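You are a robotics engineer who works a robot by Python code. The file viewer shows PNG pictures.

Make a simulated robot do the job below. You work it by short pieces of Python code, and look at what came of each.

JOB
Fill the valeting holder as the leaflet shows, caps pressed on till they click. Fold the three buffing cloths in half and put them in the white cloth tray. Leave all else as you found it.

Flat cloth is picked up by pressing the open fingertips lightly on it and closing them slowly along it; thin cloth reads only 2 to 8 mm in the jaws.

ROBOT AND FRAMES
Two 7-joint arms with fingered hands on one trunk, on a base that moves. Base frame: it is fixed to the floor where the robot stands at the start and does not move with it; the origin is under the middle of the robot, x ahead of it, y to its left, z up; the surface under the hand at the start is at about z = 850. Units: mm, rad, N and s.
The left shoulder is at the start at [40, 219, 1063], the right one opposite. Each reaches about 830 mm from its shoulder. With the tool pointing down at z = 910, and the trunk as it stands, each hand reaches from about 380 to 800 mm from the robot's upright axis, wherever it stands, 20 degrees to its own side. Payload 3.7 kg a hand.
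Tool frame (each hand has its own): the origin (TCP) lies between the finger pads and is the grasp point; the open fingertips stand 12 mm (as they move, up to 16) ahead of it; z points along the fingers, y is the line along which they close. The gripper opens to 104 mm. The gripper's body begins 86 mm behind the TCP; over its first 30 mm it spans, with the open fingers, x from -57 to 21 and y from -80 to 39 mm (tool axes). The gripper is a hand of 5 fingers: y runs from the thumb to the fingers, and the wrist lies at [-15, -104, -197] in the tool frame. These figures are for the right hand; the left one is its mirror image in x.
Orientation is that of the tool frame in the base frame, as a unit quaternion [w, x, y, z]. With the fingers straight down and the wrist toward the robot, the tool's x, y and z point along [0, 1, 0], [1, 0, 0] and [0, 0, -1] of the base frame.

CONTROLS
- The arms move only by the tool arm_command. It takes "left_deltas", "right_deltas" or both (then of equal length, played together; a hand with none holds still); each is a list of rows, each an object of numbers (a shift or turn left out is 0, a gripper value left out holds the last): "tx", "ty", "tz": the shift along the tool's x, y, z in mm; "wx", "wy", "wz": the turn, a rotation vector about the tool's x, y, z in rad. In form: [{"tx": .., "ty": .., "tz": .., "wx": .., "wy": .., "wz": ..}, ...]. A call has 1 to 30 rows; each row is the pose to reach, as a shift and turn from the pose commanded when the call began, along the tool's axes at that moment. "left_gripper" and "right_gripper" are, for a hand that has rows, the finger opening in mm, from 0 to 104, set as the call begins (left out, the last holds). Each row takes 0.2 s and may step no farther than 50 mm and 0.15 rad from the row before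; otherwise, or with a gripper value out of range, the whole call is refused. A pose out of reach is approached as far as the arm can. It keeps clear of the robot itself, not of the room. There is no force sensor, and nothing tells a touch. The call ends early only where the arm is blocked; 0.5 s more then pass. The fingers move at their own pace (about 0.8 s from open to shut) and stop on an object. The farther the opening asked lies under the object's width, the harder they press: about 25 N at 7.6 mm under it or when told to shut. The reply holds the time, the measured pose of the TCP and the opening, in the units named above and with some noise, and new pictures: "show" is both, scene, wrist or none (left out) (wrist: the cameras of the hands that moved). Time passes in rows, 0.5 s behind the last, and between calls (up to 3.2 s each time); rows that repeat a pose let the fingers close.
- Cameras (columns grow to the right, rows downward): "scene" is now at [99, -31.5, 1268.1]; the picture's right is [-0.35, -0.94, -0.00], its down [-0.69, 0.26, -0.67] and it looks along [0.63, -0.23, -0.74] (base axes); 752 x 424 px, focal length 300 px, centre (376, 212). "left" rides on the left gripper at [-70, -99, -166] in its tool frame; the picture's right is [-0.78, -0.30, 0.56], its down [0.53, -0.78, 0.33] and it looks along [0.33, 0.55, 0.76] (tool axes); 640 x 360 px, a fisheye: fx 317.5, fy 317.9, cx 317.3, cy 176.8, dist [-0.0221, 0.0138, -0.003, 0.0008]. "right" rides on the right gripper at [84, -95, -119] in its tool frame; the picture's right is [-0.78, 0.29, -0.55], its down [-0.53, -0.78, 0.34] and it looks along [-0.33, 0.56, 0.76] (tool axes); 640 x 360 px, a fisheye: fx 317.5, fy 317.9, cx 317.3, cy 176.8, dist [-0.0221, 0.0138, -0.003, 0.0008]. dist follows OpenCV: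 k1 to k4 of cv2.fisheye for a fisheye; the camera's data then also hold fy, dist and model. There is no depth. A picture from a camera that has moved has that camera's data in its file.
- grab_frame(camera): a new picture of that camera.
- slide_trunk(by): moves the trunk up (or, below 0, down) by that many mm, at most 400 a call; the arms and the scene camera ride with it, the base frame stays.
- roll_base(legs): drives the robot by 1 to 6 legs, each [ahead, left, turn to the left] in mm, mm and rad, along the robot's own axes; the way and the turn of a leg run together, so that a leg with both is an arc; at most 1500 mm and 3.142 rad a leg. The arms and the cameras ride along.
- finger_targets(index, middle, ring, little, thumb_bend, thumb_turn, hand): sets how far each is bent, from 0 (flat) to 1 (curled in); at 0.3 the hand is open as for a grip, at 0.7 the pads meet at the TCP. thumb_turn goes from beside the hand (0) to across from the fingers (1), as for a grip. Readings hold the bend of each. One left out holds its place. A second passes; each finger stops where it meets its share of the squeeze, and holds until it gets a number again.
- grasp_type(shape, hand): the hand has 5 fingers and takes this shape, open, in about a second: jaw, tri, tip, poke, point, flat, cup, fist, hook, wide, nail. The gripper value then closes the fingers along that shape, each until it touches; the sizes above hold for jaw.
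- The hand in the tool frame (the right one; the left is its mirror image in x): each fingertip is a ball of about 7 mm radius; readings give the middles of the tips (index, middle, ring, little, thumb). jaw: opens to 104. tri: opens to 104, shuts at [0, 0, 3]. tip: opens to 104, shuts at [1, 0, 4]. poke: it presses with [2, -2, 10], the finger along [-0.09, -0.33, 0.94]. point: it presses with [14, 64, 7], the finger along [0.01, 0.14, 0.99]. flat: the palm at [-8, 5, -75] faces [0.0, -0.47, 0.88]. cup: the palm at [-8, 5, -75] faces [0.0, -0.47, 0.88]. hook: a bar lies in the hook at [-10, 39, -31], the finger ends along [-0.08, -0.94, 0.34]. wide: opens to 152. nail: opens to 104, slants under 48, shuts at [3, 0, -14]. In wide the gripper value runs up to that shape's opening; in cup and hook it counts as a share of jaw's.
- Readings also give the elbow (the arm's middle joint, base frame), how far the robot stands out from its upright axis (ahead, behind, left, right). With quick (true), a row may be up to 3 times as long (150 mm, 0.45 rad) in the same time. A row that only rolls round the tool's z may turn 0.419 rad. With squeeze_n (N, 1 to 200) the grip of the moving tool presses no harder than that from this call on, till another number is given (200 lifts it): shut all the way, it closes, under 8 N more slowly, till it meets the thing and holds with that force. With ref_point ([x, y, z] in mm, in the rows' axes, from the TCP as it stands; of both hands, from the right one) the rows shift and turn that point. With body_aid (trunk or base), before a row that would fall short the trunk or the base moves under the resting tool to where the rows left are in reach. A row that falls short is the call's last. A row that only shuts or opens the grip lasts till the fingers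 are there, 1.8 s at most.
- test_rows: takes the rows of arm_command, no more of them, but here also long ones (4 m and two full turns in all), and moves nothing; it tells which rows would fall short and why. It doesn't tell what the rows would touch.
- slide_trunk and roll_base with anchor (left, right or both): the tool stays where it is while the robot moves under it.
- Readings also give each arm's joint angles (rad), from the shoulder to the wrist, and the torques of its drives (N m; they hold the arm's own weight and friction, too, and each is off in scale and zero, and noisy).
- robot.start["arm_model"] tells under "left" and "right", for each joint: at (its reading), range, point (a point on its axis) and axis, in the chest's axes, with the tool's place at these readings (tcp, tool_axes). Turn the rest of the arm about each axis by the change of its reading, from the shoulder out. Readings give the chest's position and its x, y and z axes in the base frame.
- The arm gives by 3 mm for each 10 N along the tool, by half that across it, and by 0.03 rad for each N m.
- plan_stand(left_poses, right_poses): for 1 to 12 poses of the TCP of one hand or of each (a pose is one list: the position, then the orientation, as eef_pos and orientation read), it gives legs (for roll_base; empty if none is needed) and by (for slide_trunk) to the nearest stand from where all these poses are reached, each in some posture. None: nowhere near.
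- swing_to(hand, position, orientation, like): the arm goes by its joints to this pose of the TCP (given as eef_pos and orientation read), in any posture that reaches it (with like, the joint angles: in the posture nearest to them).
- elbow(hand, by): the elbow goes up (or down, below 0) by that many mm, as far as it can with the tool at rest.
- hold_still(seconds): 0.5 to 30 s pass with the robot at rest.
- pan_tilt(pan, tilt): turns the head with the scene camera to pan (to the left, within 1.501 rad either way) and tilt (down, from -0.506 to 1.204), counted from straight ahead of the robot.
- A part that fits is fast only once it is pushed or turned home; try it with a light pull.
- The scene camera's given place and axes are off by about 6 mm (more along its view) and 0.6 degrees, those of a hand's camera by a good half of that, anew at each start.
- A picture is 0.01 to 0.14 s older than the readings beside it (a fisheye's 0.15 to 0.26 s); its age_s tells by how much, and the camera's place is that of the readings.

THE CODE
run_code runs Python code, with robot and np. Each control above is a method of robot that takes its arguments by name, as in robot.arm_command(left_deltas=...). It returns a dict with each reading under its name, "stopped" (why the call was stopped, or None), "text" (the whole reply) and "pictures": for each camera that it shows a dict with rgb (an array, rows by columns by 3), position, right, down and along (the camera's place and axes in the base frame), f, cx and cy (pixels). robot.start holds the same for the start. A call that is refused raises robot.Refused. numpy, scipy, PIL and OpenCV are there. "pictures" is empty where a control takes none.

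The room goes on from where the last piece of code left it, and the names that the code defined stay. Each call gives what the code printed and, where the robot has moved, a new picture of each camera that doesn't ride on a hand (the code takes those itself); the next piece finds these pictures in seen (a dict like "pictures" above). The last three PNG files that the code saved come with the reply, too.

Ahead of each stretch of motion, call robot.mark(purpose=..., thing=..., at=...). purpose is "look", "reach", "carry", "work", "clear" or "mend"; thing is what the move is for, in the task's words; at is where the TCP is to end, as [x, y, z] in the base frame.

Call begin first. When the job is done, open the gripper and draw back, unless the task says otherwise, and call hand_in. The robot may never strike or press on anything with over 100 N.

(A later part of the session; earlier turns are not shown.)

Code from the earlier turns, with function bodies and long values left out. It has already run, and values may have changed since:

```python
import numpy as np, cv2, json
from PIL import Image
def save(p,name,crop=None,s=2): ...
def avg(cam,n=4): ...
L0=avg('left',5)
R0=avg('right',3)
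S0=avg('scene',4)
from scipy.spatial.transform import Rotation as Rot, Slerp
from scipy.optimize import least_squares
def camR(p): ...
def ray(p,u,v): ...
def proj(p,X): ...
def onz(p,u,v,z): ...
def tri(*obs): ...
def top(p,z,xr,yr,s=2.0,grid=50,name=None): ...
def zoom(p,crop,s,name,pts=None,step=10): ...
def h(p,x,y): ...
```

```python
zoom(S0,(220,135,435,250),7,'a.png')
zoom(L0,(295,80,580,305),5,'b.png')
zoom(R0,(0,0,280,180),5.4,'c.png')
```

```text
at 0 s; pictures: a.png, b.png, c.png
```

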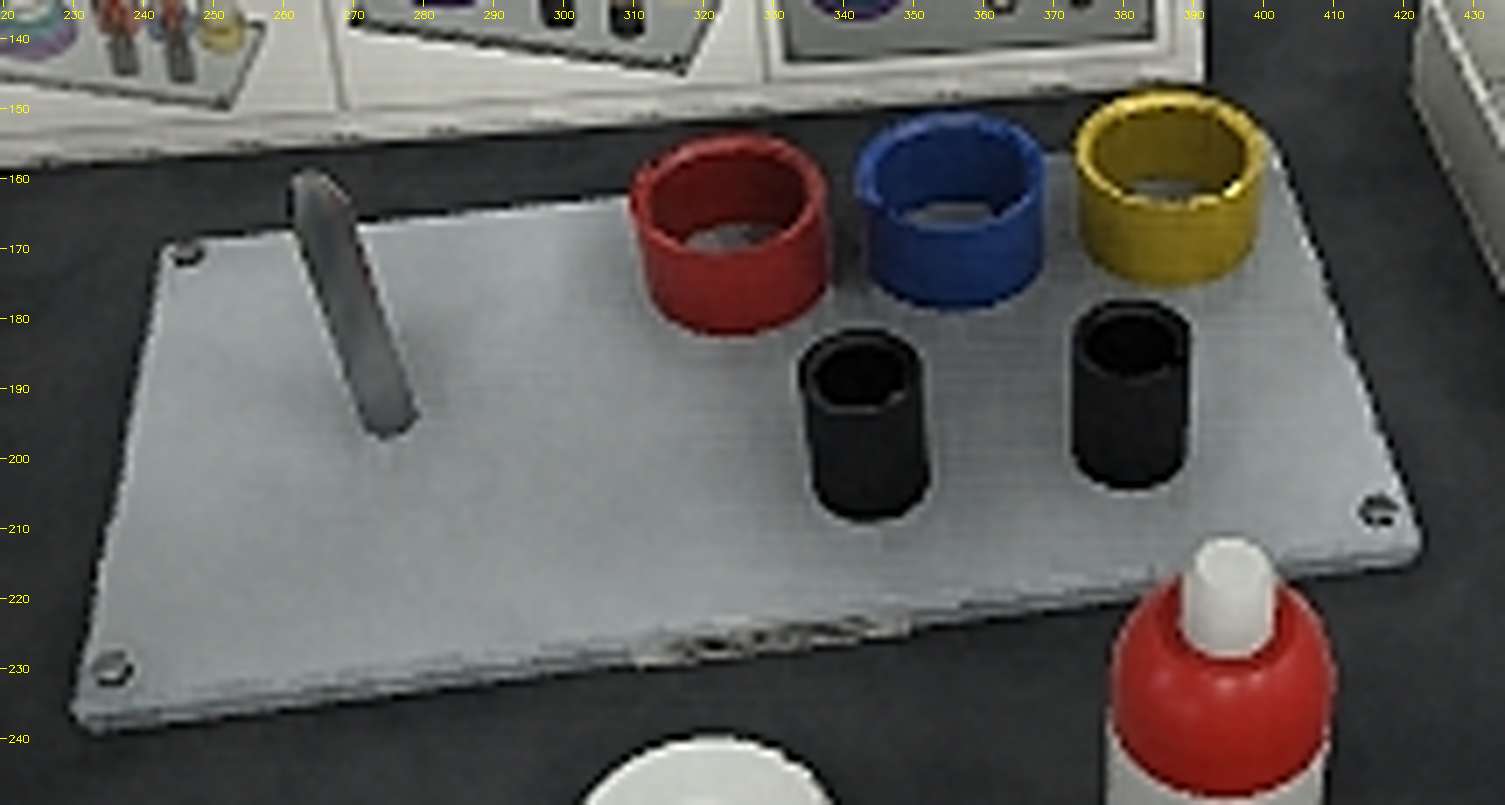

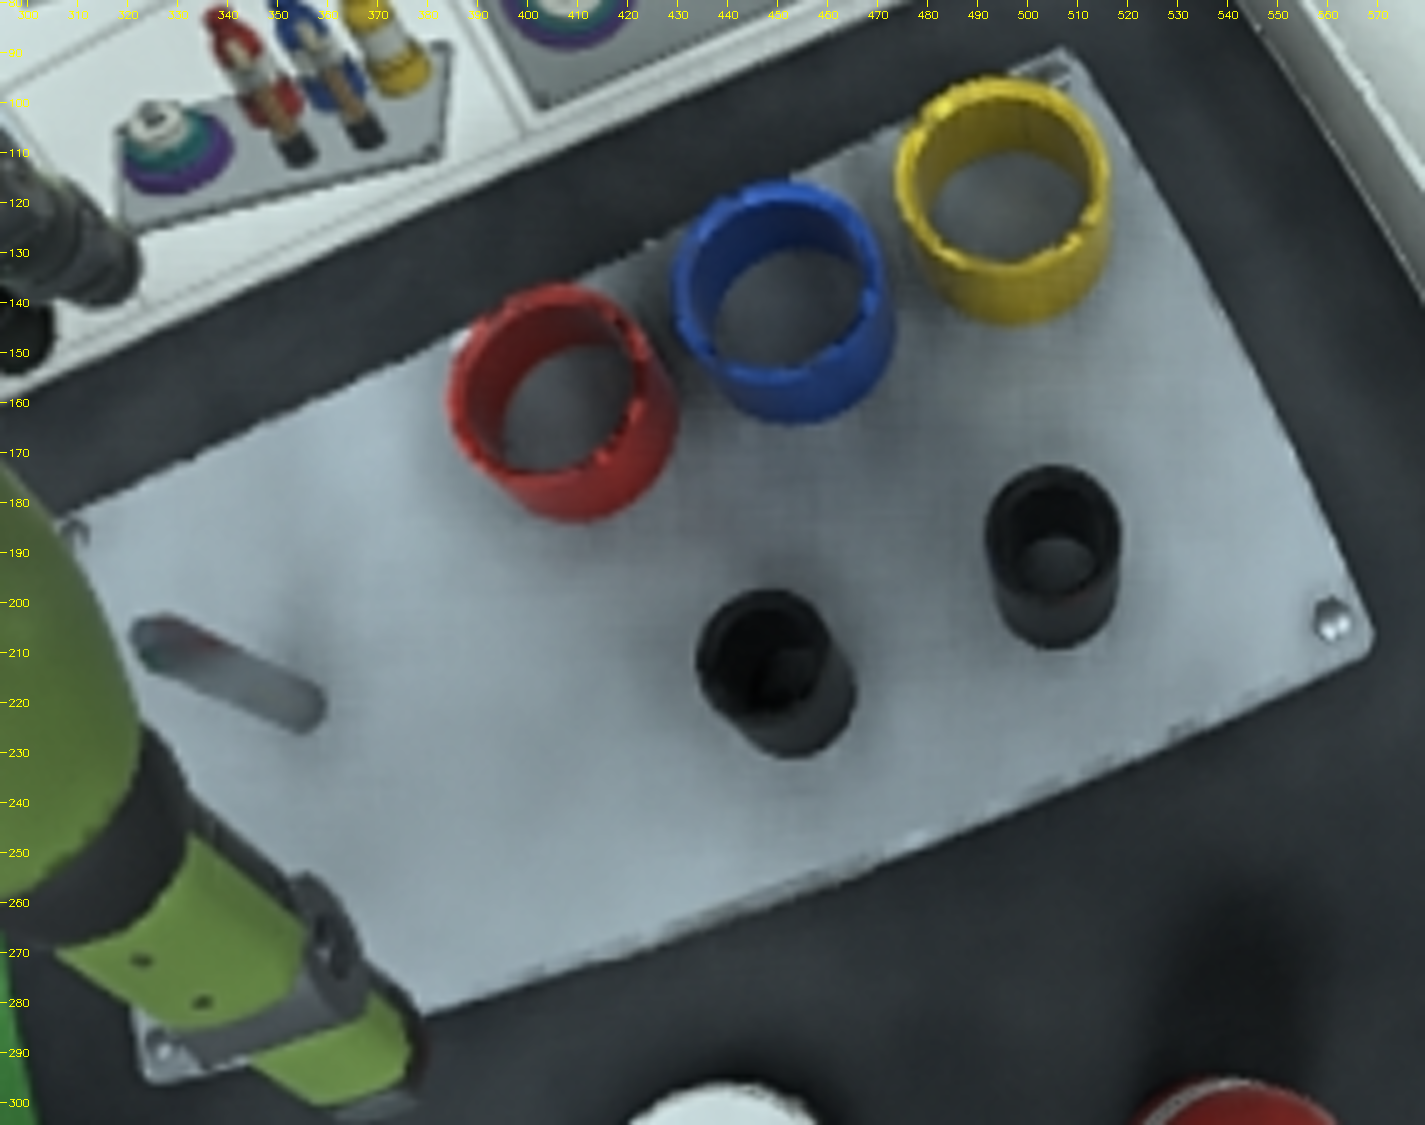

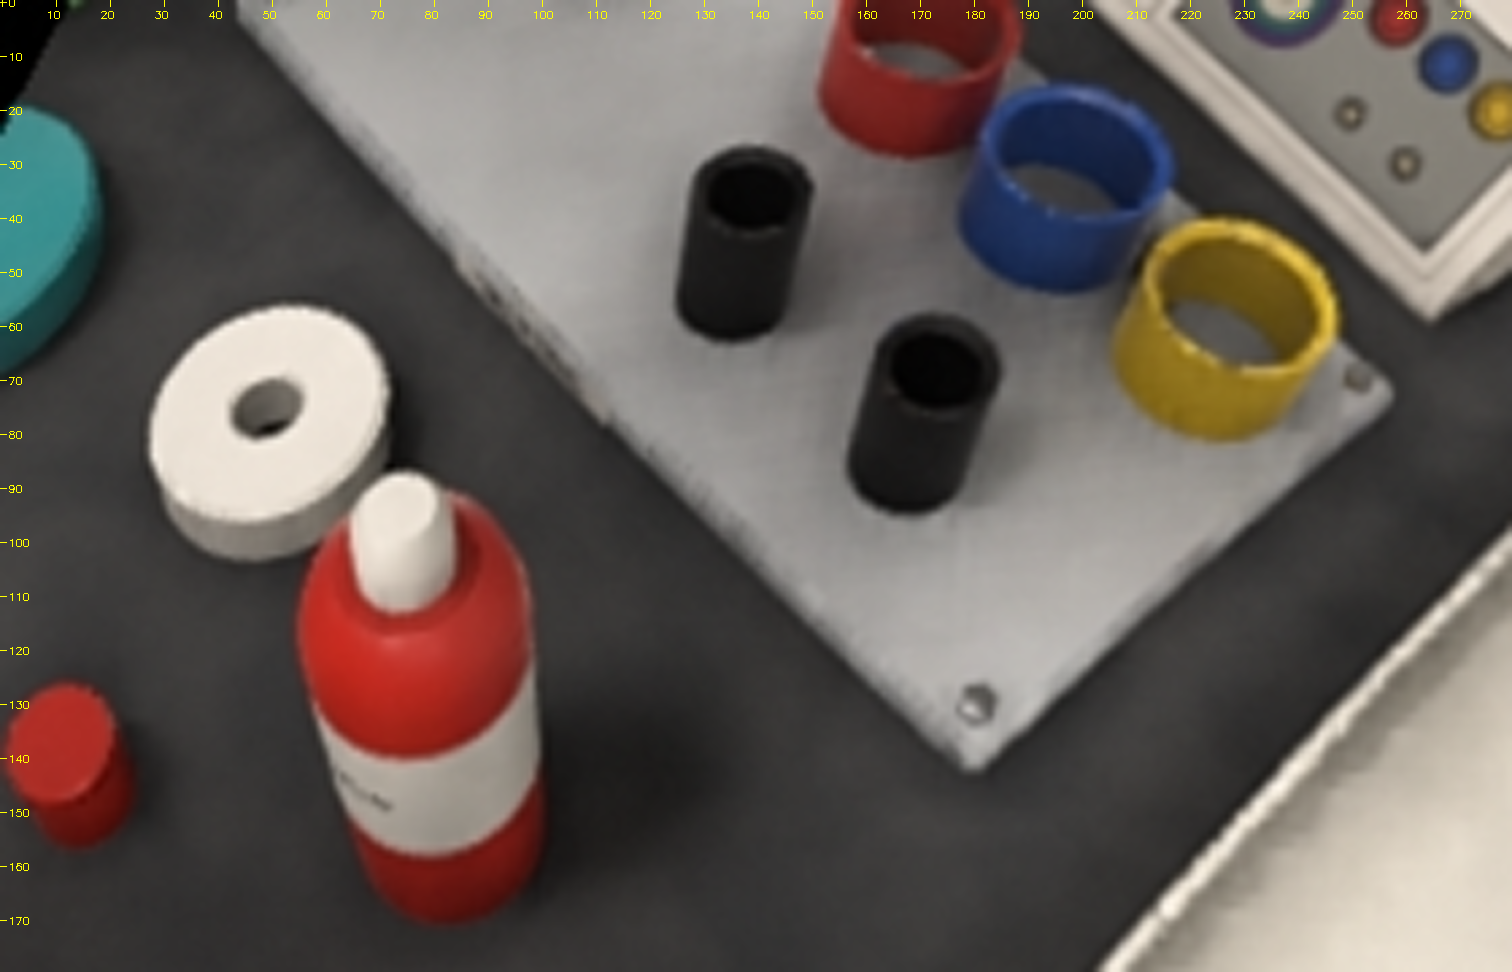

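```python
def zp(crop,s,x,y): return (crop[0]+x/s-0.5, crop[1]+y/s-0.5)
cS=lambda x,y: zp((220,135),7,x,y); cL=lambda x,y: zp((295,80),5,x,y); cR=lambda x,y: zp((0,0),5.4,x,y)
hh=lambda x,y:(x/2-0.25,y/2-0.25)
obs={
'scrFR':{'S':cS(1378,511),'L':cL(1332,618),'R':cR(977,704)},
'scrFL':{'S':cS(112,668),'L':cL(160,1047)},
'scrBL':{'S':cS(186,252),'L':cL(73,533)},
'scrBR':{'L':cL(1053,75),'R':cR(1356,378)},
'ringR':{'S':cS(729,195),'L':cL(553,386)},
'ringB':{'S':cS(951,171),'L':cL(778,283),'R':cR(1078,155)},
'ringY':{'S':cS(1172,148),'L':cL(1002,173),'R':cR(1240,297)},
'tubeL':{'S':cS(860,371),'L':cL(764,657),'R':cR(752,193)},
'tubeR':{'S':cS(1132,341),'L':cL(1053,533),'R':cR(937,366)},
'white':{'S':hh(639,511),'L':hh(877,646),'R':cR(267,408)},
'noz':{'S':cS(1233,570),'L':hh(1096,655),'R':cR(398,507)},
'bcap':{'S':hh(893,502),'L':hh(1216,570),'R':hh(268,396)},
'rcap':{'S':hh(700,602),'R':cR(62,741)},
'trayBL':{'S':hh(847,267),'L':hh(1062,96),'R':hh(603,157)},
'purple':{'S':hh(867,218),'R':hh(705,153)},
'leafBR':{'S':hh(785,291),'L':hh(977,149),'R':cR(1432,322)},
'trayBR':{'S':hh(1037,251),'R':hh(797,346)},
'trayFR':{'S':hh(1225,458),'R':hh(640,703)},
'trayFL':{'S':hh(960,495),'R':hh(315,472)},
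'postT':{'S':cS(308,183),'L':cL(148,638)},
'postB':{'S':cS(388,416),'L':cL(300,706)},
}
def adj(p,d):
    q=dict(p); Rm=Rot.from_rotvec(d[3:6]).as_matrix()@camR(p)
    q['position']=p['position']+d[:3]; q['right'],q['down'],q['along']=Rm[:,0],Rm[:,1],Rm[:,2]; return q
cams={'S':S0,'L':L0,'R':R0}; names=list(obs)
X0=np.array([tri(*[(cams[c],*uv) for c,uv in obs[n].items()])[0] for n in names])
sig={'S':(5,0.008),'L':(3.5,0.007),'R':(3.5,0.007)}
def res(v):
    r=[]; cs={}
    for i,c in enumerate('SLR'):
        d=v[6*i:6*i+6]; cs[c]=adj(cams[c],d); r+=list(d[:3]/sig[c][0])+list(d[3:]/sig[c][1])
    X=v[18:].reshape(-1,3)
    for n,x in zip(names,X):
        for c,uv in obs[n].items(): r+=list((proj(cs[c],x)-uv)/0.4)
    Z=dict(zip(names,X[:,2]))
    for grp in (['scrFR','scrFL','scrBL','scrBR'],['ringR','ringB','ringY'],['tubeL','tubeR'],['trayBL','trayBR','trayFR','trayFL'],['bcap','rcap']):
        z=np.array([Z[g] for g in grp]); r+=list((z-z.mean())/0.3)
    return np.array(r)
sol=least_squares(res,np.r_[np.zeros(18),X0.ravel()],loss='soft_l1',x_scale=np.r_[np.tile([1,1,1,.002,.002,.002],3),np.ones(X0.size)])
print(sol.cost)
for i,c in enumerate('SLR'): print(c,sol.x[6*i:6*i+3],np.degrees(sol.x[6*i+3:6*i+6]).round(2).tolist())
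S0a,L0a,R0a=[adj(cams[c],sol.x[6*i:6*i+6]) for i,c in enumerate('SLR')]
ca={'S':S0a,'L':L0a,'R':R0a}
P=dict(zip(names,sol.x[18:].reshape(-1,3)))
for n in names: print(n,P[n],{c:np.round(proj(ca[c],P[n])-uv,1).tolist() for c,uv in obs[n].items()})
```

```text
25.433649200635536
S [ 1.6 -3.3 -0.4] [-0.25, -0.1, 0.54]
L [ 2.   1.9 -5.5] [0.24, -0.08, -0.01]
R [-3.6 -0.4  7.4] [-0.01, -0.53, -0.34]
scrFR [ 429.5 -232.4  869.1] {'S': [0.1, -0.1], 'L': [-0.0, 0.3], 'R': [0.2, -0.1]}
scrFL [485.2  80.9 869.1] {'S': [-0.3, 0.2], 'L': [0.2, -0.2]}
scrBL [643.6  53.5 869.1] {'S': [-0.0, -0.2], 'L': [0.0, 0.1]}
scrBR [ 586.8 -259.8  869.1] {'L': [-0.0, 0.4], 'R': [0.6, -0.1]}
ringR [578.7 -98.6 897.3] {'S': [0.3, 0.0], 'L': [-0.2, 0.0]}
ringB [ 567.8 -160.4  897.3] {'S': [0.3, 0.2], 'L': [-0.1, -0.2], 'R': [-0.2, -0.1]}
ringY [ 557.5 -222.8  897.3] {'S': [-0.3, -0.0], 'L': [0.1, 0.2], 'R': [0.3, -0.0]}
tubeL [ 487.  -111.3  906.2] {'S': [-0.1, 0.0], 'L': [0.0, 0.1], 'R': [0.2, -0.0]}
tubeR [ 474.8 -180.   906.2] {'S': [-0.0, -0.1], 'L': [-0.1, 0.3], 'R': [0.3, 0.0]}
white [383.2 -42.8 873.6] {'S': [0.2, -0.0], 'L': [-0.3, 0.2], 'R': [0.2, 0.1]}
noz [ 335.9 -146.8  977.1] {'S': [-0.2, -0.1], 'L': [0.2, -0.3], 'R': [-0.5, 0.1]}
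bcap [ 321.5 -232.7  877.6] {'S': [-0.0, -0.2], 'L': [-0.1, -0.3], 'R': [-0.4, 0.4]}
rcap [292.3 -65.6 877.6] {'S': [-0.1, -0.3], 'R': [-0.1, 0.2]}
trayBL [ 608.5 -330.3  894.7] {'S': [0.3, 0.1], 'L': [0.1, -0.5], 'R': [-0.6, -0.2]}
purple [ 726.2 -417.2  877.7] {'S': [-0.0, -0.1], 'R': [-0.1, 0.1]}
leafBR [ 634.7 -266.3  860.5] {'S': [-0.5, 0.3], 'L': [0.3, -0.3], 'R': [-0.1, -0.1]}
trayBR [ 569.9 -552.1  894.7] {'S': [-0.3, -1.2], 'R': [-0.1, 0.5]}
trayFR [ 259.2 -495.3  894.7] {'S': [-0.0, 0.2], 'R': [0.1, -0.0]}
trayFL [ 297.8 -275.5  894.7] {'S': [1.1, 1.1], 'R': [0.1, -0.9]}
postT [551.8   5.8 948.3] {'S': [0.4, 0.1], 'L': [-0.3, -0.0]}
postB [554.1   6.6 867.8] {'S': [-0.1, -0.0], 'L': [0.1, -0.0]}
at 0 s; pictures: none, as the robot has not moved
```

```python
from scipy.ndimage import map_coordinates, gaussian_filter
def basis(a):
    a=np.asarray(a,float); a=a/np.linalg.norm(a); t=np.array([1,0,0.]) if abs(a[0])<0.9 else np.array([0,1,0.])
    e1=t-a*(t@a); e1/=np.linalg.norm(e1); return e1,np.cross(a,e1),a
def circ(c,r,ang,a=(0,0,1)):
    e1,e2,a=basis(a); ang=np.asarray(ang)[:,None]
    return np.asarray(c,float)+r*(np.cos(ang)*e1+np.sin(ang)*e2), -np.sin(ang)*e1+np.cos(ang)*e2
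def camang(p,c,a=(0,0,1)):
    e1,e2,a=basis(a); d=p['position']-np.asarray(c,float); return np.arctan2(d@e2,d@e1),np.hypot(d@e1,d@e2)
def arc(p,c,r,part='all',n=36,a=(0,0,1),half=75):
    a0,D=camang(p,c,a)
    if part=='all': an=np.linspace(0,2*np.pi,n,endpoint=False)
    elif part=='near': an=a0+np.radians(np.linspace(-half,half,n//2))
    else: an=a0+np.pi+np.radians(np.linspace(-half,half,n//2))
    return circ(c,r,an,a)
def sides(p,c,r,t0,t1,n=8,a=(0,0,1),which=(1,-1)):
    a0,D=camang(p,c,a); e1,e2,a=basis(a); da=np.arccos(min(r/D,1)); Ps=[];Ts=[]
    for sg in which:
        q=circ(c,r,[a0+sg*da],a)[0][0]
        Ps.append(q+np.linspace(t0,t1,n)[:,None]*a); Ts.append(np.tile(a,(n,1)))
    return np.vstack(Ps),np.vstack(Ts)
def seg(A,B,n=12):
    A=np.asarray(A,float);B=np.asarray(B,float); t=np.linspace(0.06,0.94,n)[:,None]
    return A+t*(B-A),np.tile((B-A)/np.linalg.norm(B-A),(n,1))
def cat(*l): return np.vstack([x[0] for x in l]),np.vstack([x[1] for x in l])
def edges(p,Pt,Tg,w=3,thr=5):
    if '_f' not in p: p['_f']=np.stack([gaussian_filter(np.sqrt(p['rgb'][...,k].astype(float)*255),0.5) for k in range(3)],-1)
    uv=proj(p,Pt); t=proj(p,Pt+0.2*Tg)-uv; t/=np.maximum(np.linalg.norm(t,axis=1,keepdims=True),1e-9); nn=np.stack([-t[:,1],t[:,0]],1)
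    s=np.arange(-w-1,w+1.01,0.25); pr=0
    for o in (-0.7,0,0.7):
        Q=uv[:,None]+s[None,:,None]*nn[:,None]+o*t[:,None]
        pr=pr+np.stack([map_coordinates(p['_f'][...,k],[Q[...,1],Q[...,0]],order=1,mode='nearest') for k in range(3)],-1)/3
    g=np.linalg.norm(pr[:,4:]-pr[:,:-4],axis=-1); ss=s[2:-2]
    i=np.argmax(g*np.exp(-0.5*(ss/(w*0.9))**2),1); i=np.clip(i,1,len(ss)-2); k=np.arange(len(i))
    for _ in range(3):
        i=np.clip(i+(g[k,i+1]>g[k,i]).astype(int)-((g[k,i-1]>g[k,i])&~(g[k,i+1]>g[k,i])).astype(int),1,len(ss)-2)
    a,b,c=g[k,i-1],g[k,i],g[k,i+1]; den=a-2*b+c; off=np.where(den<-1e-6,0.5*(a-c)/np.minimum(den,-1e-6),0)
    d=ss[i]+0.25*np.clip(off,-1,1); H,W=p['rgb'].shape[:2]
    ok=(b>thr)&(np.abs(d)<w+0.2)&(uv[:,0]>3)&(uv[:,0]<W-4)&(uv[:,1]>3)&(uv[:,1]<H-4)
    return uv+d[:,None]*nn,nn,ok
def efit(fn,v0,prior=None,ws=(4,3,2,1.5),thr=5,verbose=True):
    # fn(v)-> list of (cam, points, tangents)
    v=np.array(v0,float)
    for w in ws:
        E=[edges(p,Pt,Tg,w,thr) for p,Pt,Tg in fn(v)]
        def r(v):
            o=[(((proj(p,Pt)-e)*nn).sum(1)*ok)/0.4 for (p,Pt,Tg),(e,nn,ok) in zip(fn(v),E)]
            if prior is not None: o.append(np.asarray(prior(v),float))
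            return np.concatenate(o)
        so=least_squares(r,v,loss='cauchy',diff_step=None,x_scale='jac'); v=so.x
    n=sum(e[2].sum() for e in E); rr=so.fun[:sum(len(e[2]) for e in E)]; ok=np.concatenate([e[2] for e in E])
    if verbose: print('  n',n,'/',len(ok),'inl',(np.abs(rr[ok])<2).sum(),'med px %.2f'%(0.4*np.median(np.abs(rr[ok]))))
    return v
def show(fn,v,name,s=None,pad=12,H=420):
    ims=[]
    for p,Pt,Tg in fn(v):
        uv=proj(p,Pt); h_,w_=p['rgb'].shape[:2]
        c=(int(max(uv[:,0].min()-pad,0)),int(max(uv[:,1].min()-pad,0)),int(min(uv[:,0].max()+pad,w_)),int(min(uv[:,1].max()+pad,h_)))
        if c[2]-c[0]<5 or c[3]-c[1]<5: continue
        sc=H/(c[3]-c[1]); im=zoom(p,c,sc,None,Pt,step=20); ims.append(cv2.resize(im,(im.shape[1],H)))
    im=np.hstack(ims)
    if name: Image.fromarray(im).save(name)
    return im
def vstack(ims,name):
    W=max(i.shape[1] for i in ims); Image.fromarray(np.vstack([np.pad(i,((0,0),(0,W-i.shape[1]),(0,0))) for i in ims])).save(name)
def discfn(cs,rh=None):
    def fn(v):
        x,y,zt,r,hgt,rh=v; o=[]
        for p in cs:
            l=[arc(p,(x,y,zt),r),arc(p,(x,y,zt),rh,n=16)]
            if camang(p,(x,y,zt))[1]>r+60: l.append(arc(p,(x,y,zt-hgt),r,'near',half=60))
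            o.append((p,*cat(*l)))
        return o
    return fn
ims=[]
f=discfn([S0a,L0a,R0a]); vw=efit(f,[383,-43,874,31,18,9]); print('white',vw); ims.append(show(f,vw,None,H=300))
f=discfn([S0a,L0a,R0a]); c=onz(S0a,*hh(477,577),875); vt=efit(f,[c[0],c[1],875,42,19,9]); print('teal',vt); ims.append(show(f,vt,None,H=300))
f=discfn([S0a,R0a,L0a]); vp=efit(f,[726,-417,878,52,20,9]); print('purple',vp); ims.append(show(f,vp,None,H=300))
vstack(ims,'a.png')
def capfn(cs):
    def fn(v):
        x,y,zt,r,hgt=v; o=[]
        for p in cs:
            l=[arc(p,(x,y,zt),r,n=24)]
            if camang(p,(x,y,zt))[1]>r+90: l+= [arc(p,(x,y,zt-hgt),r,'near',n=20,half=70),sides(p,(x,y,zt),r,-hgt+3,-3,n=4)]
            o.append((p,*cat(*l)))
        return o
    return fn
ims=[]
f=capfn([S0a,R0a]); vrc=efit(f,[292,-65.6,877.6,13,22]); print('rcap',vrc); ims.append(show(f,vrc,None,H=300))
f=capfn([S0a,L0a,R0a]); vbc=efit(f,[321.5,-232.7,877.6,13,22]); print('bcap',vbc); ims.append(show(f,vbc,None,H=300))
c=onz(S0a,*hh(1207,523),877.6)
f=capfn([S0a]); vyc=efit(f,[c[0],c[1],877.6,13,22],prior=lambda v:[(v[2]-vbc[2])/0.1]); print('ycap',vyc); ims.append(show(f,vyc,None,H=300))
vstack(ims,'b.png')
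```

```text
n 191 / 192 inl 184 med px 0.17
white [383.2 -42.6 872.9  31.1  15.9   8.8]
  n 111 / 210 inl 109 med px 0.21
teal [366.5  80.8 873.2  42.7  15.3   8.9]
  n 169 / 210 inl 166 med px 0.18
purple [ 727.8 -417.7  875.2   55.1   15.8    8.5]
  n 78 / 84 inl 75 med px 0.17
rcap [292.  -65.1 877.3  13.4  21.7]
  n 126 / 126 inl 115 med px 0.24
bcap [ 321.5 -233.2  876.8   13.1   22.7]
  n 42 / 42 inl 42 med px 0.15
ycap [ 223.2 -451.8  876.8   13.4   22.3]
at 0 s; pictures: a.png, b.png
```

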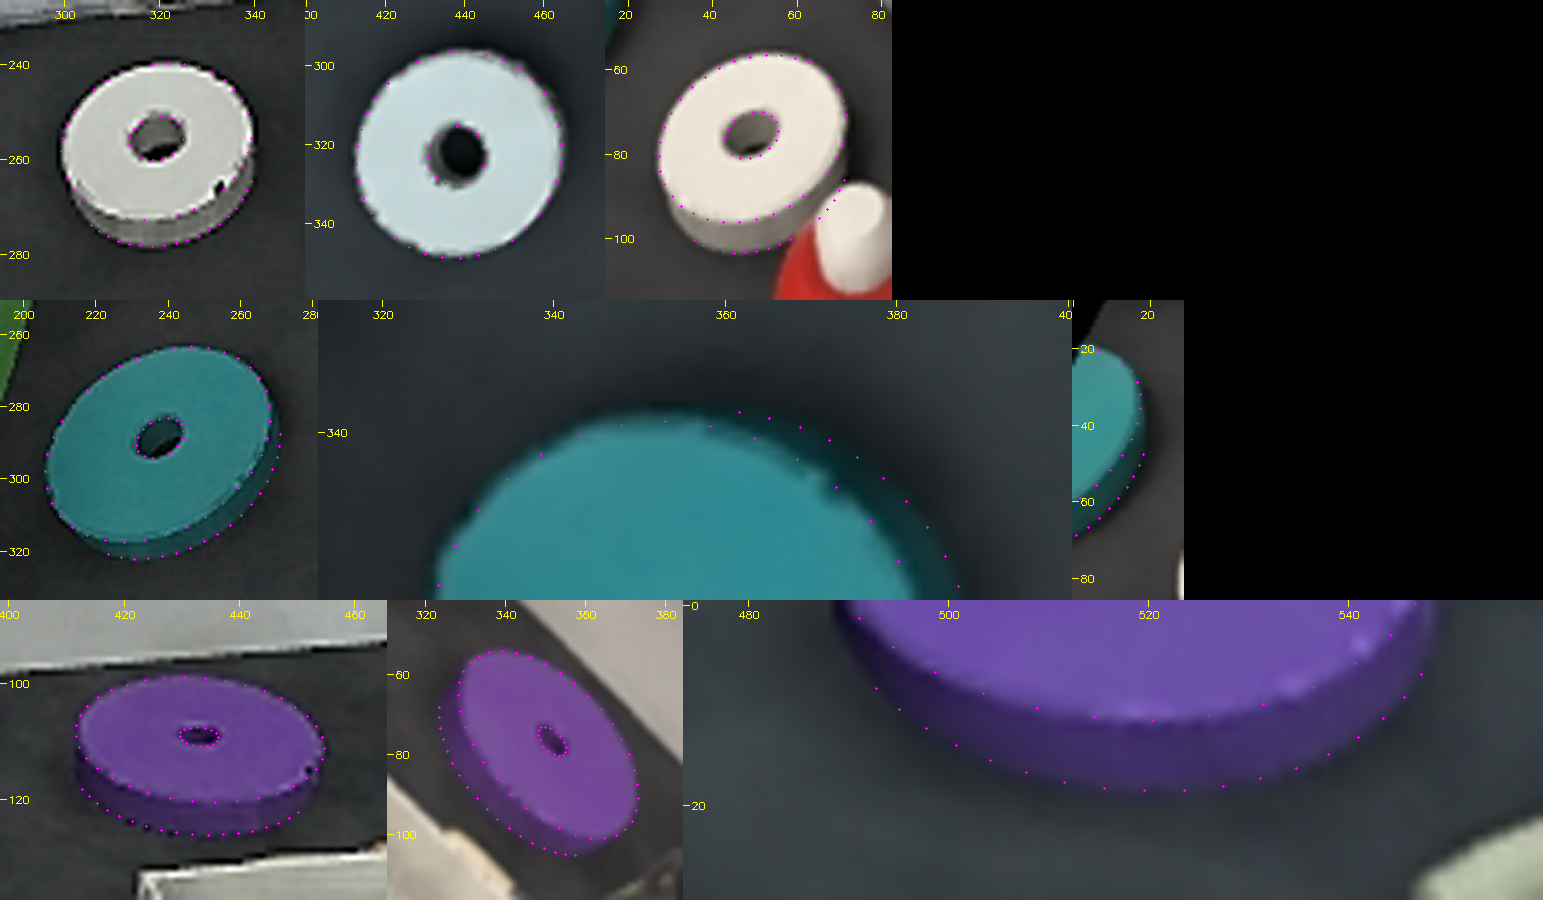

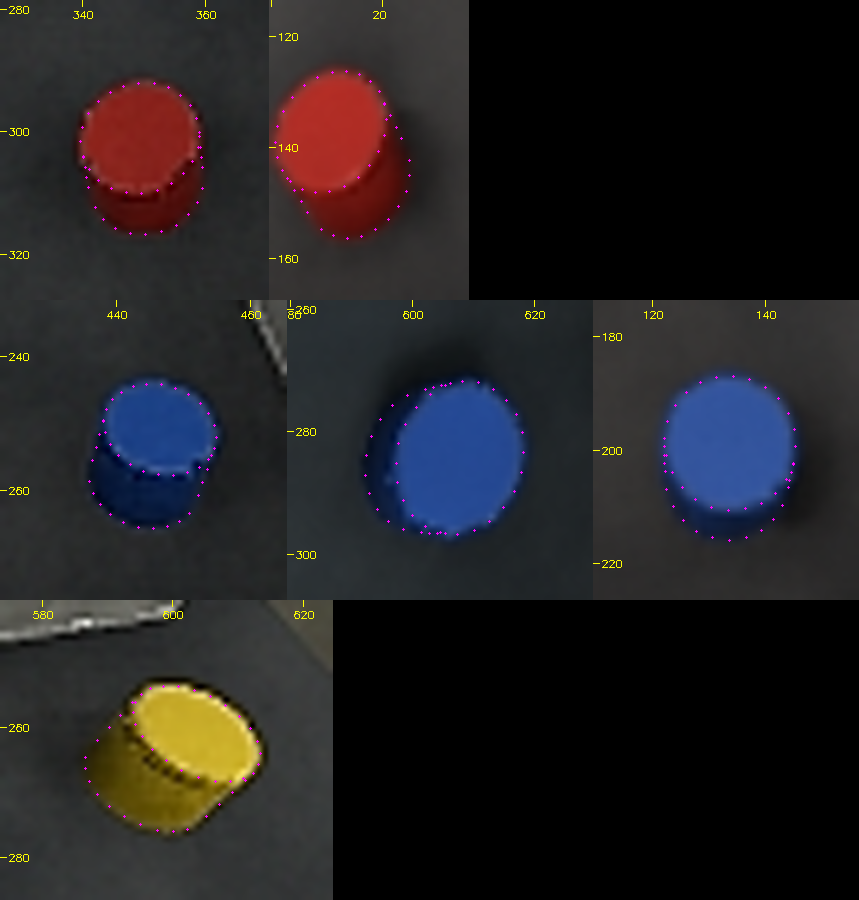

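```python
def ringfn(cs):
    def fn(v):
        x,y,zt,ro,ri,hgt=v; o=[]
        for p in cs:
            l=[arc(p,(x,y,zt),ro,'far',n=28,half=85),arc(p,(x,y,zt),ri,'near',n=20,half=60),arc(p,(x,y,zt),ri,'far',n=20,half=60),arc(p,(x,y,zt-hgt),ro,'near',n=28,half=75),sides(p,(x,y,zt),ro,-hgt+4,-4,n=5)]
            o.append((p,*cat(*l)))
        return o
    return fn
ims=[]; HV={}
for n,ro,ri,hg in (('ringR',28.5,24,30),('ringB',28.5,24,30),('ringY',28.5,24,30),('tubeL',16,11.5,40),('tubeR',16,11.5,40)):
    f=ringfn([S0a,L0a,R0a]); HV[n]=efit(f,[*P[n],ro,ri,hg],ws=(2,1.5,1.5)); print(n,HV[n]); ims.append(show(f,HV[n],None,H=220))
def postfn(cs):
    def fn(v):
        x,y,zb,r=v
        return [(p,*cat(sides(p,(x,y,zb),r,4,66,n=14),arc(p,(x,y,zb),r,'near',n=12,half=60))) for p in cs]
    return fn
f=postfn([S0a,L0a]); vpost=efit(f,[554,6.5,867,7],ws=(2,1.5,1.5),thr=3); print('post',vpost); ims.append(show(f,vpost,None,H=220))
vstack([np.hstack(ims[0:2]),np.hstack(ims[2:4]),np.hstack(ims[4:6])],'a.png')
def botfn(cs):
    def fn(v):
        x,y,zb,r,l0,l1,rn,hn0,hn1=v; o=[]
        for p in cs:
            if camang(p,(x,y,zb))[1]<90:
                l=[arc(p,(x,y,zb+hn1),rn,n=20)]
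            else:
                l=[sides(p,(x,y,zb),r,5,80,n=12),arc(p,(x,y,zb),r,'near',n=20,half=60),arc(p,(x,y,zb+l0),r,'near',n=20,half=60),arc(p,(x,y,zb+l1),r,'near',n=20,half=60),
                 arc(p,(x,y,zb+hn0),rn,'near',n=12,half=60),sides(p,(x,y,zb),rn,hn0+2,hn1-5,n=4),arc(p,(x,y,zb+hn1),rn-1,'far',n=12,half=60)]
            o.append((p,*cat(*l)))
        return o
    return fn
ims=[]
f=botfn([S0a,L0a,R0a]); vrb=efit(f,[336,-147,856,21.5,32,67,9,105,121]); print('red bottle',vrb); ims.append(show(f,vrb,None,H=450))
c=tri((S0a,*hh(337,293)),(L0a,*hh(337,293)))
f=botfn([S0a]); c=onz(S0a,*hh(336,293),977); vyb=efit(f,[c[0],c[1],*vrb[2:]],prior=lambda v:(v[2:]-vrb[2:])/np.r_[1,.3,2,2,.3,2,2]); print('yellow',vyb); ims.append(show(f,vyb,None,H=450))
c=onz(S0a,*hh(993,131),979); vbb=efit(f,[c[0],c[1],*vrb[2:]],prior=lambda v:(v[2:]-vrb[2:]-np.r_[2,0,0,0,0,0,0])/np.r_[1,.3,2,2,.3,2,2]); print('blue',vbb); ims.append(show(f,vbb,None,H=450))
vstack([ims[0],np.hstack(ims[1:])],'b.png')
```

```text
n 153 / 174 inl 135 med px 0.26
ringR [580.3 -97.9 895.5  27.   22.8  26.7]
  n 173 / 174 inl 148 med px 0.33
ringB [ 569.  -160.2  896.3   27.1   22.5   27.5]
  n 161 / 174 inl 140 med px 0.26
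ringY [ 557.8 -222.8  898.4   26.7   24.7   30.5]
  n 168 / 174 inl 164 med px 0.24
tubeL [ 486.9 -111.2  905.4   15.5   11.2   37.2]
  n 170 / 174 inl 166 med px 0.21
tubeR [ 474.7 -179.9  905.    15.5   11.2   37.2]
  n 68 / 68 inl 67 med px 0.11
post [553.2   6.1 867.6   7.1]
  n 160 / 168 inl 147 med px 0.23
red bottle [ 336.9 -146.9  858.4   22.4   35.5   58.9    9.   101.5  116.1]
  n 69 / 74 inl 67 med px 0.10
yellow [605.4 148.8 858.4  22.2  37.   53.2   9.  103.7 119.4]
  n 69 / 74 inl 61 med px 0.19
blue [ 697.  -550.8  860.4   21.8   38.2   54.6    9.   105.   120. ]
at 0 s; pictures: a.png, b.png
```

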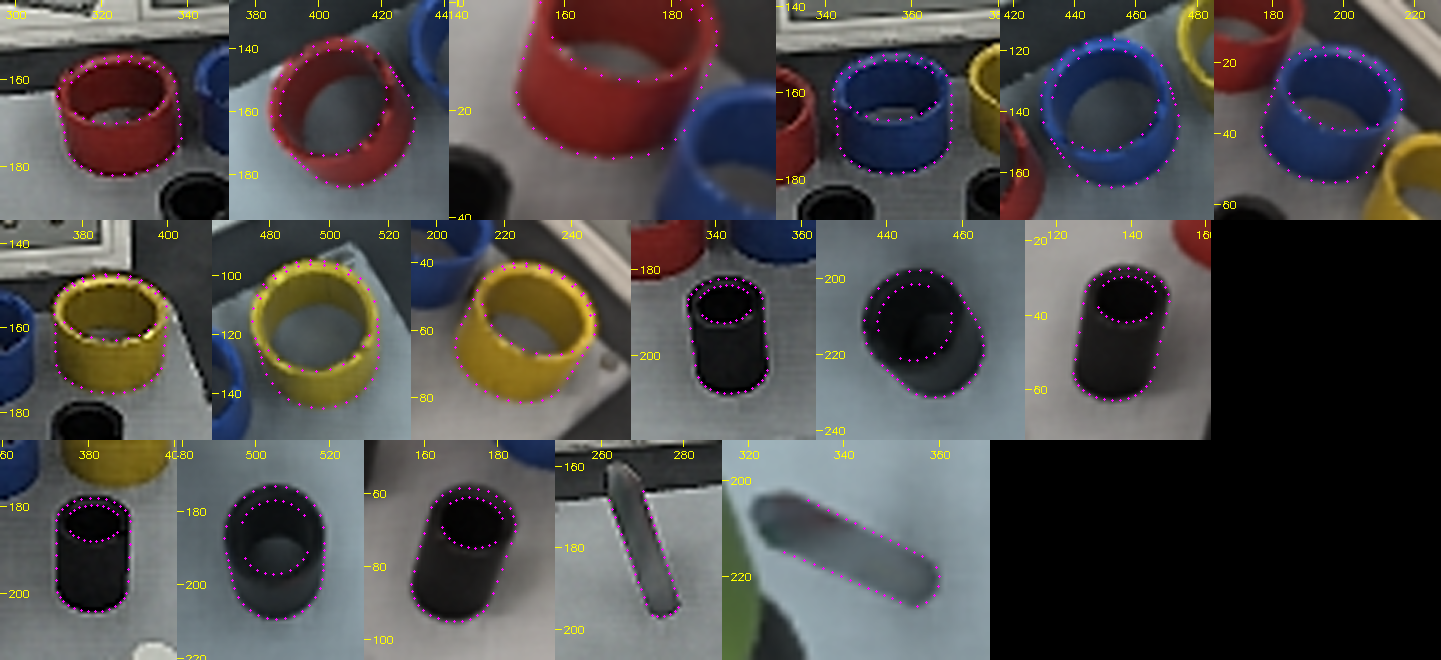

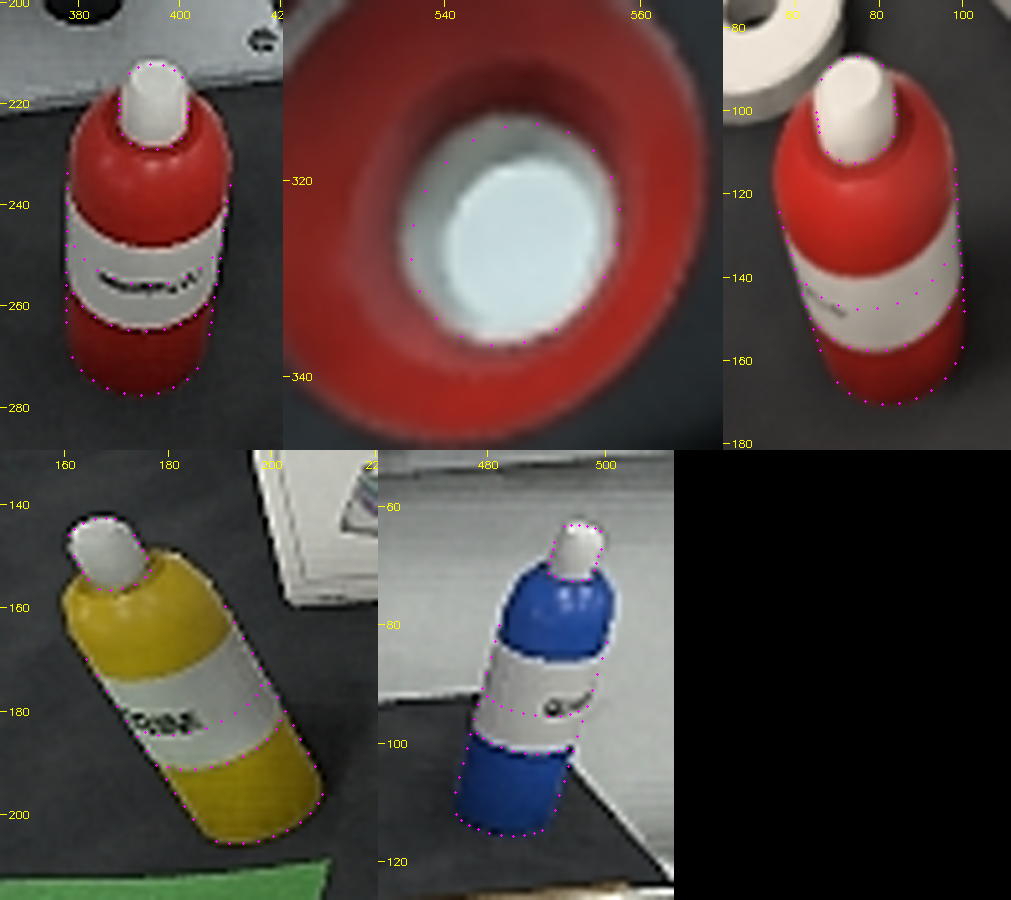

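```python
AM=robot.start['arm_model']
def q2R(q): return Rot.from_quat([q[1],q[2],q[3],q[0]]).as_matrix()
def R2q(R): q=Rot.from_matrix(R).as_quat(); return [float(q[3]),float(q[0]),float(q[1]),float(q[2])]
def fk(hand,q):
    m=AM[hand]; R=np.eye(3); t=np.zeros(3); pts=[]
    for i in range(7):
        p=np.array(m['point'][i]); a=np.array(m['axis'][i]); a=a/np.linalg.norm(a)
        pts.append(R@p+t)
        Ri=Rot.from_rotvec(a*(q[i]-m['at'][i])).as_matrix(); t=R@(p-Ri@p)+t; R=R@Ri
    return R@np.array(m['tcp'])+t, R@np.array(m['tool_axes']).T, np.array(pts)
ST={'r':robot.start}
def chest(): r=ST['r']; return np.array(r['chest position']),np.array(r['chest axes']).T
def ik(hand,p,R,q0=None,ch=None,reg=0.02):
    c,C=ch if ch is not None else chest(); pl=C.T@(np.asarray(p,float)-c); Rl=C.T@R
    rg=np.array(AM[hand]['range']); q0=np.array(ST['r'][hand+'_joint angles'] if q0 is None else q0); q0=np.clip(q0,rg[:,0]+0.031,rg[:,1]-0.031)
    def f(q):
        a,b,_=fk(hand,q); return np.r_[(a-pl),200*Rot.from_matrix(b@Rl.T).as_rotvec(),reg*10*(q-q0)]
    s=least_squares(f,q0,bounds=(rg[:,0]+0.03,rg[:,1]-0.03),max_nfev=60)
    el=c+C@fk(hand,s.x)[2][3]
    return s.x,float(np.linalg.norm(s.fun[:6])),el
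R_DOWN=np.array([[0,1,0],[1,0,0],[0,0,-1.]]).T
def Rd(yaw=0,tilt=0,roll=0):
    # yaw (deg, left +) ; tilt: fingers lean away from the wrist side (tool z toward tool y); roll about tool y
    return Rot.from_euler('z',yaw,degrees=True).as_matrix()@R_DOWN@Rot.from_euler('x',-tilt,degrees=True).as_matrix()@Rot.from_euler('y',roll,degrees=True).as_matrix()
def meas(hand,r=None):
    r=r or ST['r']; return np.array(r[hand+'_eef_pos'],float),q2R(r[hand+'_orientation'])
CMD={h_:meas(h_) for h_ in ('left','right')}
def row(hand,p,R,base=None):
    p0,R0_=base or CMD[hand]; t=R0_.T@(np.asarray(p,float)-p0); w=Rot.from_matrix(R0_.T@R).as_rotvec()
    return dict(tx=float(t[0]),ty=float(t[1]),tz=float(t[2]),wx=float(w[0]),wy=float(w[1]),wz=float(w[2]))
def test(hand,poses):
    r=robot.test_rows(**{hand+'_deltas':[row(hand,p,R) for p,R in poses]}); return r['text']
print(Rd(0,30).round(2).tolist())
np.set_printoptions(precision=2)
for hand,n,p,R in [('right','purple',(728,-418,869),Rd(-15)),('right','post',(553,6,880),Rd(10)),('right','post-10',(553,6,880),Rd(-10)),('left','teal',(366,81,868),Rd(-20)),('left','white',(383,-43,868),Rd(-30)),
   ('right','white',(383,-43,868),Rd(30)),('right','redb',(337,-147,935),Rd(20)),('right','blueb',(697,-551,935),Rd(-25,25)),('left','yelb',(605,149,935),Rd(-10,20)),('left','yring',(558,-223,945),Rd(-30,20)),
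   ('right','rcap',(292,-65,872),Rd(30)),('left','rcap',(292,-65,872),Rd(-40)),('right','bcap',(321,-233,872),Rd(0)),('right','ycap',(223,-452,872),Rd(-20)),('left','brush1',(262,-210,866),Rd(-10)),('right','brush2',(622,-490,866),Rd(-10))]:
    q,e,el=ik(hand,p,R); print(hand,n,q,round(e,1),el.round()); print('   ',test(hand,[(p,R)]))
```

```text
[[0.0, 0.87, 0.5], [1.0, 0.0, 0.0], [0.0, 0.5, -0.87]]
right purple [ 1.52  0.35 -0.64  0.13  0.66 -0.98 -0.01] 0.8 [ 343. -316. 1064.]
    right hand would fall short: row 1 (row 1: joint 1, 2 at its end (1 is at the shoulder); short by 47.0 mm and 0.035 rad; another posture of the arm reaches the last pose; with body_aid the robot looks for a place from which the rows are in reach)
right fingertips at the last pose, as now bent (base frame): [[785.0, -426.0, 867.0], [781.0, -443.0, 866.0], [777.0, -459.0, 870.0], [771.0, -473.0, 889.0], [670.0, -402.0, 868.0]]
right post [-1.12  2.54  1.06  1.92  1.1  -0.72  1.41] 86.0 [ 288. -385. 1171.]
    right hand would fall short: row 1 (row 1: the arm would meet the other arm; short by 126.0 mm and 0.052 rad; the last pose is in reach with the trunk moved by 50.0 mm; with body_aid the robot looks for a place from which the rows are in reach)
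right fingertips at the last pose, as now bent (base frame): [[608.0, 23.0, 877.0], [612.0, 6.0, 876.0], [615.0, -10.0, 880.0], [616.0, -25.0, 899.0], [494.0, -3.0, 879.0]]
right post-10 [-1.12  2.54  1.09  1.95  1.09 -0.89  1.71] 104.2 [ 288. -385. 1172.]
    right hand would fall short: row 1 (row 1: joint 2 at its end (1 is at the shoulder); short by 143.0 mm and 0.052 rad; another posture of the arm reaches the last pose; with body_aid the robot looks for a place from which the rows are in reach)
right fingertips at the last pose, as now bent (base frame): [[610.0, 3.0, 877.0], [608.0, -14.0, 876.0], [605.0, -31.0, 880.0], [601.0, -45.0, 899.0], [494.0, 17.0, 879.0]]
left teal [ 1.37  0.75 -1.35  2.44  0.91 -1.56  1.27] 0.0 [ 282.  420. 1017.]
    every row is in reach
left fingertips at the last pose, as now bent (base frame): [[418.0, 56.0, 866.0], [424.0, 72.0, 865.0], [431.0, 88.0, 869.0], [433.0, 103.0, 888.0], [310.0, 102.0, 867.0]]
left white [ 1.41  0.35 -1.41  2.15  0.89 -1.52  1.22] 0.0 [ 341.  309. 1017.]
    every row is in reach
left fingertips at the last pose, as now bent (base frame): [[430.0, -76.0, 866.0], [439.0, -62.0, 865.0], [448.0, -48.0, 869.0], [453.0, -33.0, 888.0], [331.0, -13.0, 867.0]]
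right white [ 0.97  0.5  -0.93  2.31  0.8  -1.75  0.84] 0.0 [ 283. -357.  911.]
    every row is in reach
right fingertips at the last pose, as now bent (base frame): [[429.0, -8.0, 866.0], [439.0, -22.0, 865.0], [447.0, -37.0, 869.0], [453.0, -51.0, 888.0], [331.0, -71.0, 867.0]]
right redb [-0.72  2.18  1.    2.48  1.42 -1.03  1.21] 13.0 [ 178. -469. 1203.]
    right hand would fall short: row 1 (row 1: joint 4 at its end (1 is at the shoulder); short by 66.0 mm and 0.087 rad; the last pose is in reach with the trunk moved by -50.0 mm; with body_aid the robot looks for a place from which the rows are in reach)
right fingertips at the last pose, as now bent (base frame): [[389.0, -120.0, 933.0], [395.0, -136.0, 932.0], [401.0, -152.0, 936.0], [405.0, -167.0, 955.0], [281.0, -166.0, 934.0]]
right blueb [ 1.12  0.79 -0.5   0.96  0.5  -0.9   0.36] 0.0 [ 255. -437.  978.]
    every row is in reach
right fingertips at the last pose, as now bent (base frame): [[748.0, -567.0, 958.0], [742.0, -583.0, 957.0], [733.0, -598.0, 961.0], [718.0, -607.0, 977.0], [648.0, -528.0, 909.0]]
left yelb [ 1.34  0.76 -1.19  1.82  0.7  -1.15  0.91] 0.0 [ 278.  424. 1015.]
    every row is in reach
left fingertips at the last pose, as now bent (base frame): [[658.0, 135.0, 953.0], [662.0, 151.0, 953.0], [664.0, 168.0, 957.0], [658.0, 184.0, 973.0], [550.0, 160.0, 914.0]]
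left yring [ 1.56 -0.14 -1.45  1.26  0.7  -1.08  1.04] 0.0 [ 351.  156. 1062.]
    every row is in reach
left fingertips at the last pose, as now bent (base frame): [[603.0, -255.0, 964.0], [612.0, -241.0, 963.0], [620.0, -226.0, 967.0], [620.0, -208.0, 984.0], [510.0, -195.0, 924.0]]
right rcap [-1.12  2.53  1.22  2.48  1.18 -1.12  1.47] 31.1 [ 286. -386. 1174.]
    right hand would fall short: row 1 (row 1: joint 4 at its end (1 is at the shoulder); short by 216.0 mm and 0.297 rad; the last pose is in reach with the trunk moved by -150.0 mm; with body_aid the robot looks for a place from which the rows are in reach)
right fingertips at the last pose, as now bent (base frame): [[338.0, -30.0, 870.0], [348.0, -44.0, 869.0], [356.0, -59.0, 873.0], [362.0, -73.0, 892.0], [240.0, -93.0, 871.0]]
left rcap [ 1.39  0.23 -1.41  2.34  0.89 -1.64  1.31] 0.0 [ 349.  271. 1009.]
    every row is in reach
left fingertips at the last pose, as now bent (base frame): [[332.0, -106.0, 870.0], [344.0, -94.0, 869.0], [355.0, -81.0, 873.0], [363.0, -68.0, 892.0], [246.0, -26.0, 871.0]]
right bcap [-1.12  1.85  1.18  2.48  1.21 -1.29  1.23] 39.2 [ 137. -519. 1101.]
    right hand would fall short: row 1 (row 1: joint 4 at its end (1 is at the shoulder); short by 117.0 mm and 0.0 rad; the last pose is in reach with the trunk moved by -150.0 mm; with body_aid the robot looks for a place from which the rows are in reach)
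right fingertips at the last pose, as now bent (base frame): [[378.0, -226.0, 870.0], [379.0, -243.0, 869.0], [379.0, -260.0, 873.0], [377.0, -275.0, 892.0], [261.0, -232.0, 871.0]]
right ycap [ 1.45  2.36 -1.49  2.48  1.31 -0.94  0.58] 6.9 [-170. -457. 1090.]
    right hand would fall short: row 1 (row 1: joint 4 at its end (1 is at the shoulder); short by 32.0 mm and 0.052 rad; the last pose is in reach with the trunk moved by -50.0 mm; with body_aid the robot looks for a place from which the rows are in reach)
right fingertips at the last pose, as now bent (base frame): [[279.0, -465.0, 870.0], [274.0, -481.0, 869.0], [268.0, -497.0, 873.0], [261.0, -511.0, 892.0], [167.0, -431.0, 871.0]]
left brush1 [ 1.58 -0.37 -1.57  1.83  0.98 -1.79  1.96] 11.6 [ 328.   85. 1066.]
    left hand would fall short: row 1 (row 1: joint 2 at its end (1 is at the shoulder); short by 7.0 mm and 0.0 rad; the last pose is in reach with the trunk moved by -100.0 mm; with body_aid the robot looks for a place from which the rows are in reach)
left fingertips at the last pose, as now bent (base frame): [[318.0, -225.0, 864.0], [322.0, -209.0, 863.0], [326.0, -192.0, 867.0], [325.0, -177.0, 886.0], [203.0, -199.0, 865.0]]
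right brush2 [ 1.08  0.86 -0.56  1.06  0.89 -1.27  0.11] 0.0 [ 238. -452.  976.]
    every row is in reach
right fingertips at the last pose, as now bent (base frame): [[679.0, -493.0, 864.0], [677.0, -510.0, 863.0], [674.0, -527.0, 867.0], [670.0, -541.0, 886.0], [563.0, -479.0, 865.0]]
at 0 s; pictures: scene
```

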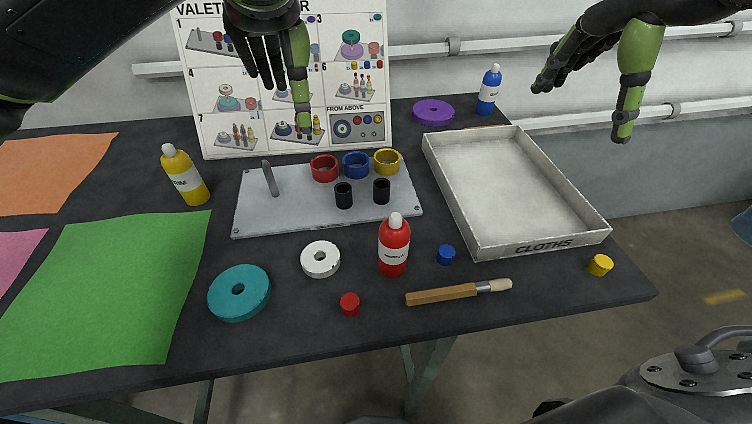

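```python
def bright(p,g=0.6):
    q=dict(p); q['rgb']=(255*(p['rgb']/255.)**g).astype(np.uint8); q.pop('_f',None); return q
zoom(bright(S0a),(0,280,752,424),2,'a.png',step=50)
zoom(bright(R0a),(0,170,260,360),4,'b.png',step=20)
print('clamp1',tri((S0a,*hh(907,92)),(R0a,*hh(862,108))))
print('clamp2',tri((S0a,*hh(1349,219)),(R0a,*hh(1014,572))))
print('leaflet TL',tri((L0a,*hh(319,91)),(S0a,*hh(333,-25))))
print('leaflet 1 TL corner',tri((L0a,*zp((150,0),4.4,110,237)),(S0a,*zp((160,0),6,95,110))))
print('leaflet BL',onz(S0a,*hh(408,319),858),'BR',P['leafBR'])
for n,(x,y) in dict(FR=(1318,585),BR=(985,185),F1=(400,745),B1=(30,258),B2=(790,199),F2=(0,820)).items(): print(n,onz(S0a,*hh(x,y),857))
```

```text
clamp1 (array([ 861.98, -532.6 ,  971.82]), [0.7, 0.7])
clamp2 (array([  593.56, -1175.92,   805.35]), [3.3, 3.3])
leaflet TL (array([ 833.42,   90.35, 1136.96]), [8.0, 8.0])
leaflet 1 TL corner (array([ 873.5 ,  105.38, 1088.41]), [1.2, 1.2])
leaflet BL [729.3  141.15 858.  ] BR [ 634.66 -266.28  860.46]
FR [ 159.04 -505.13  857.  ]
BR [ 786.46 -643.95  857.  ]
F1 [273.7  135.31 857.  ]
B1 [1018.81  584.72  857.  ]
B2 [ 842.96 -359.11  857.  ]
F2 [309.36 351.11 857.  ]
at 0 s; pictures: a.png, b.png
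```

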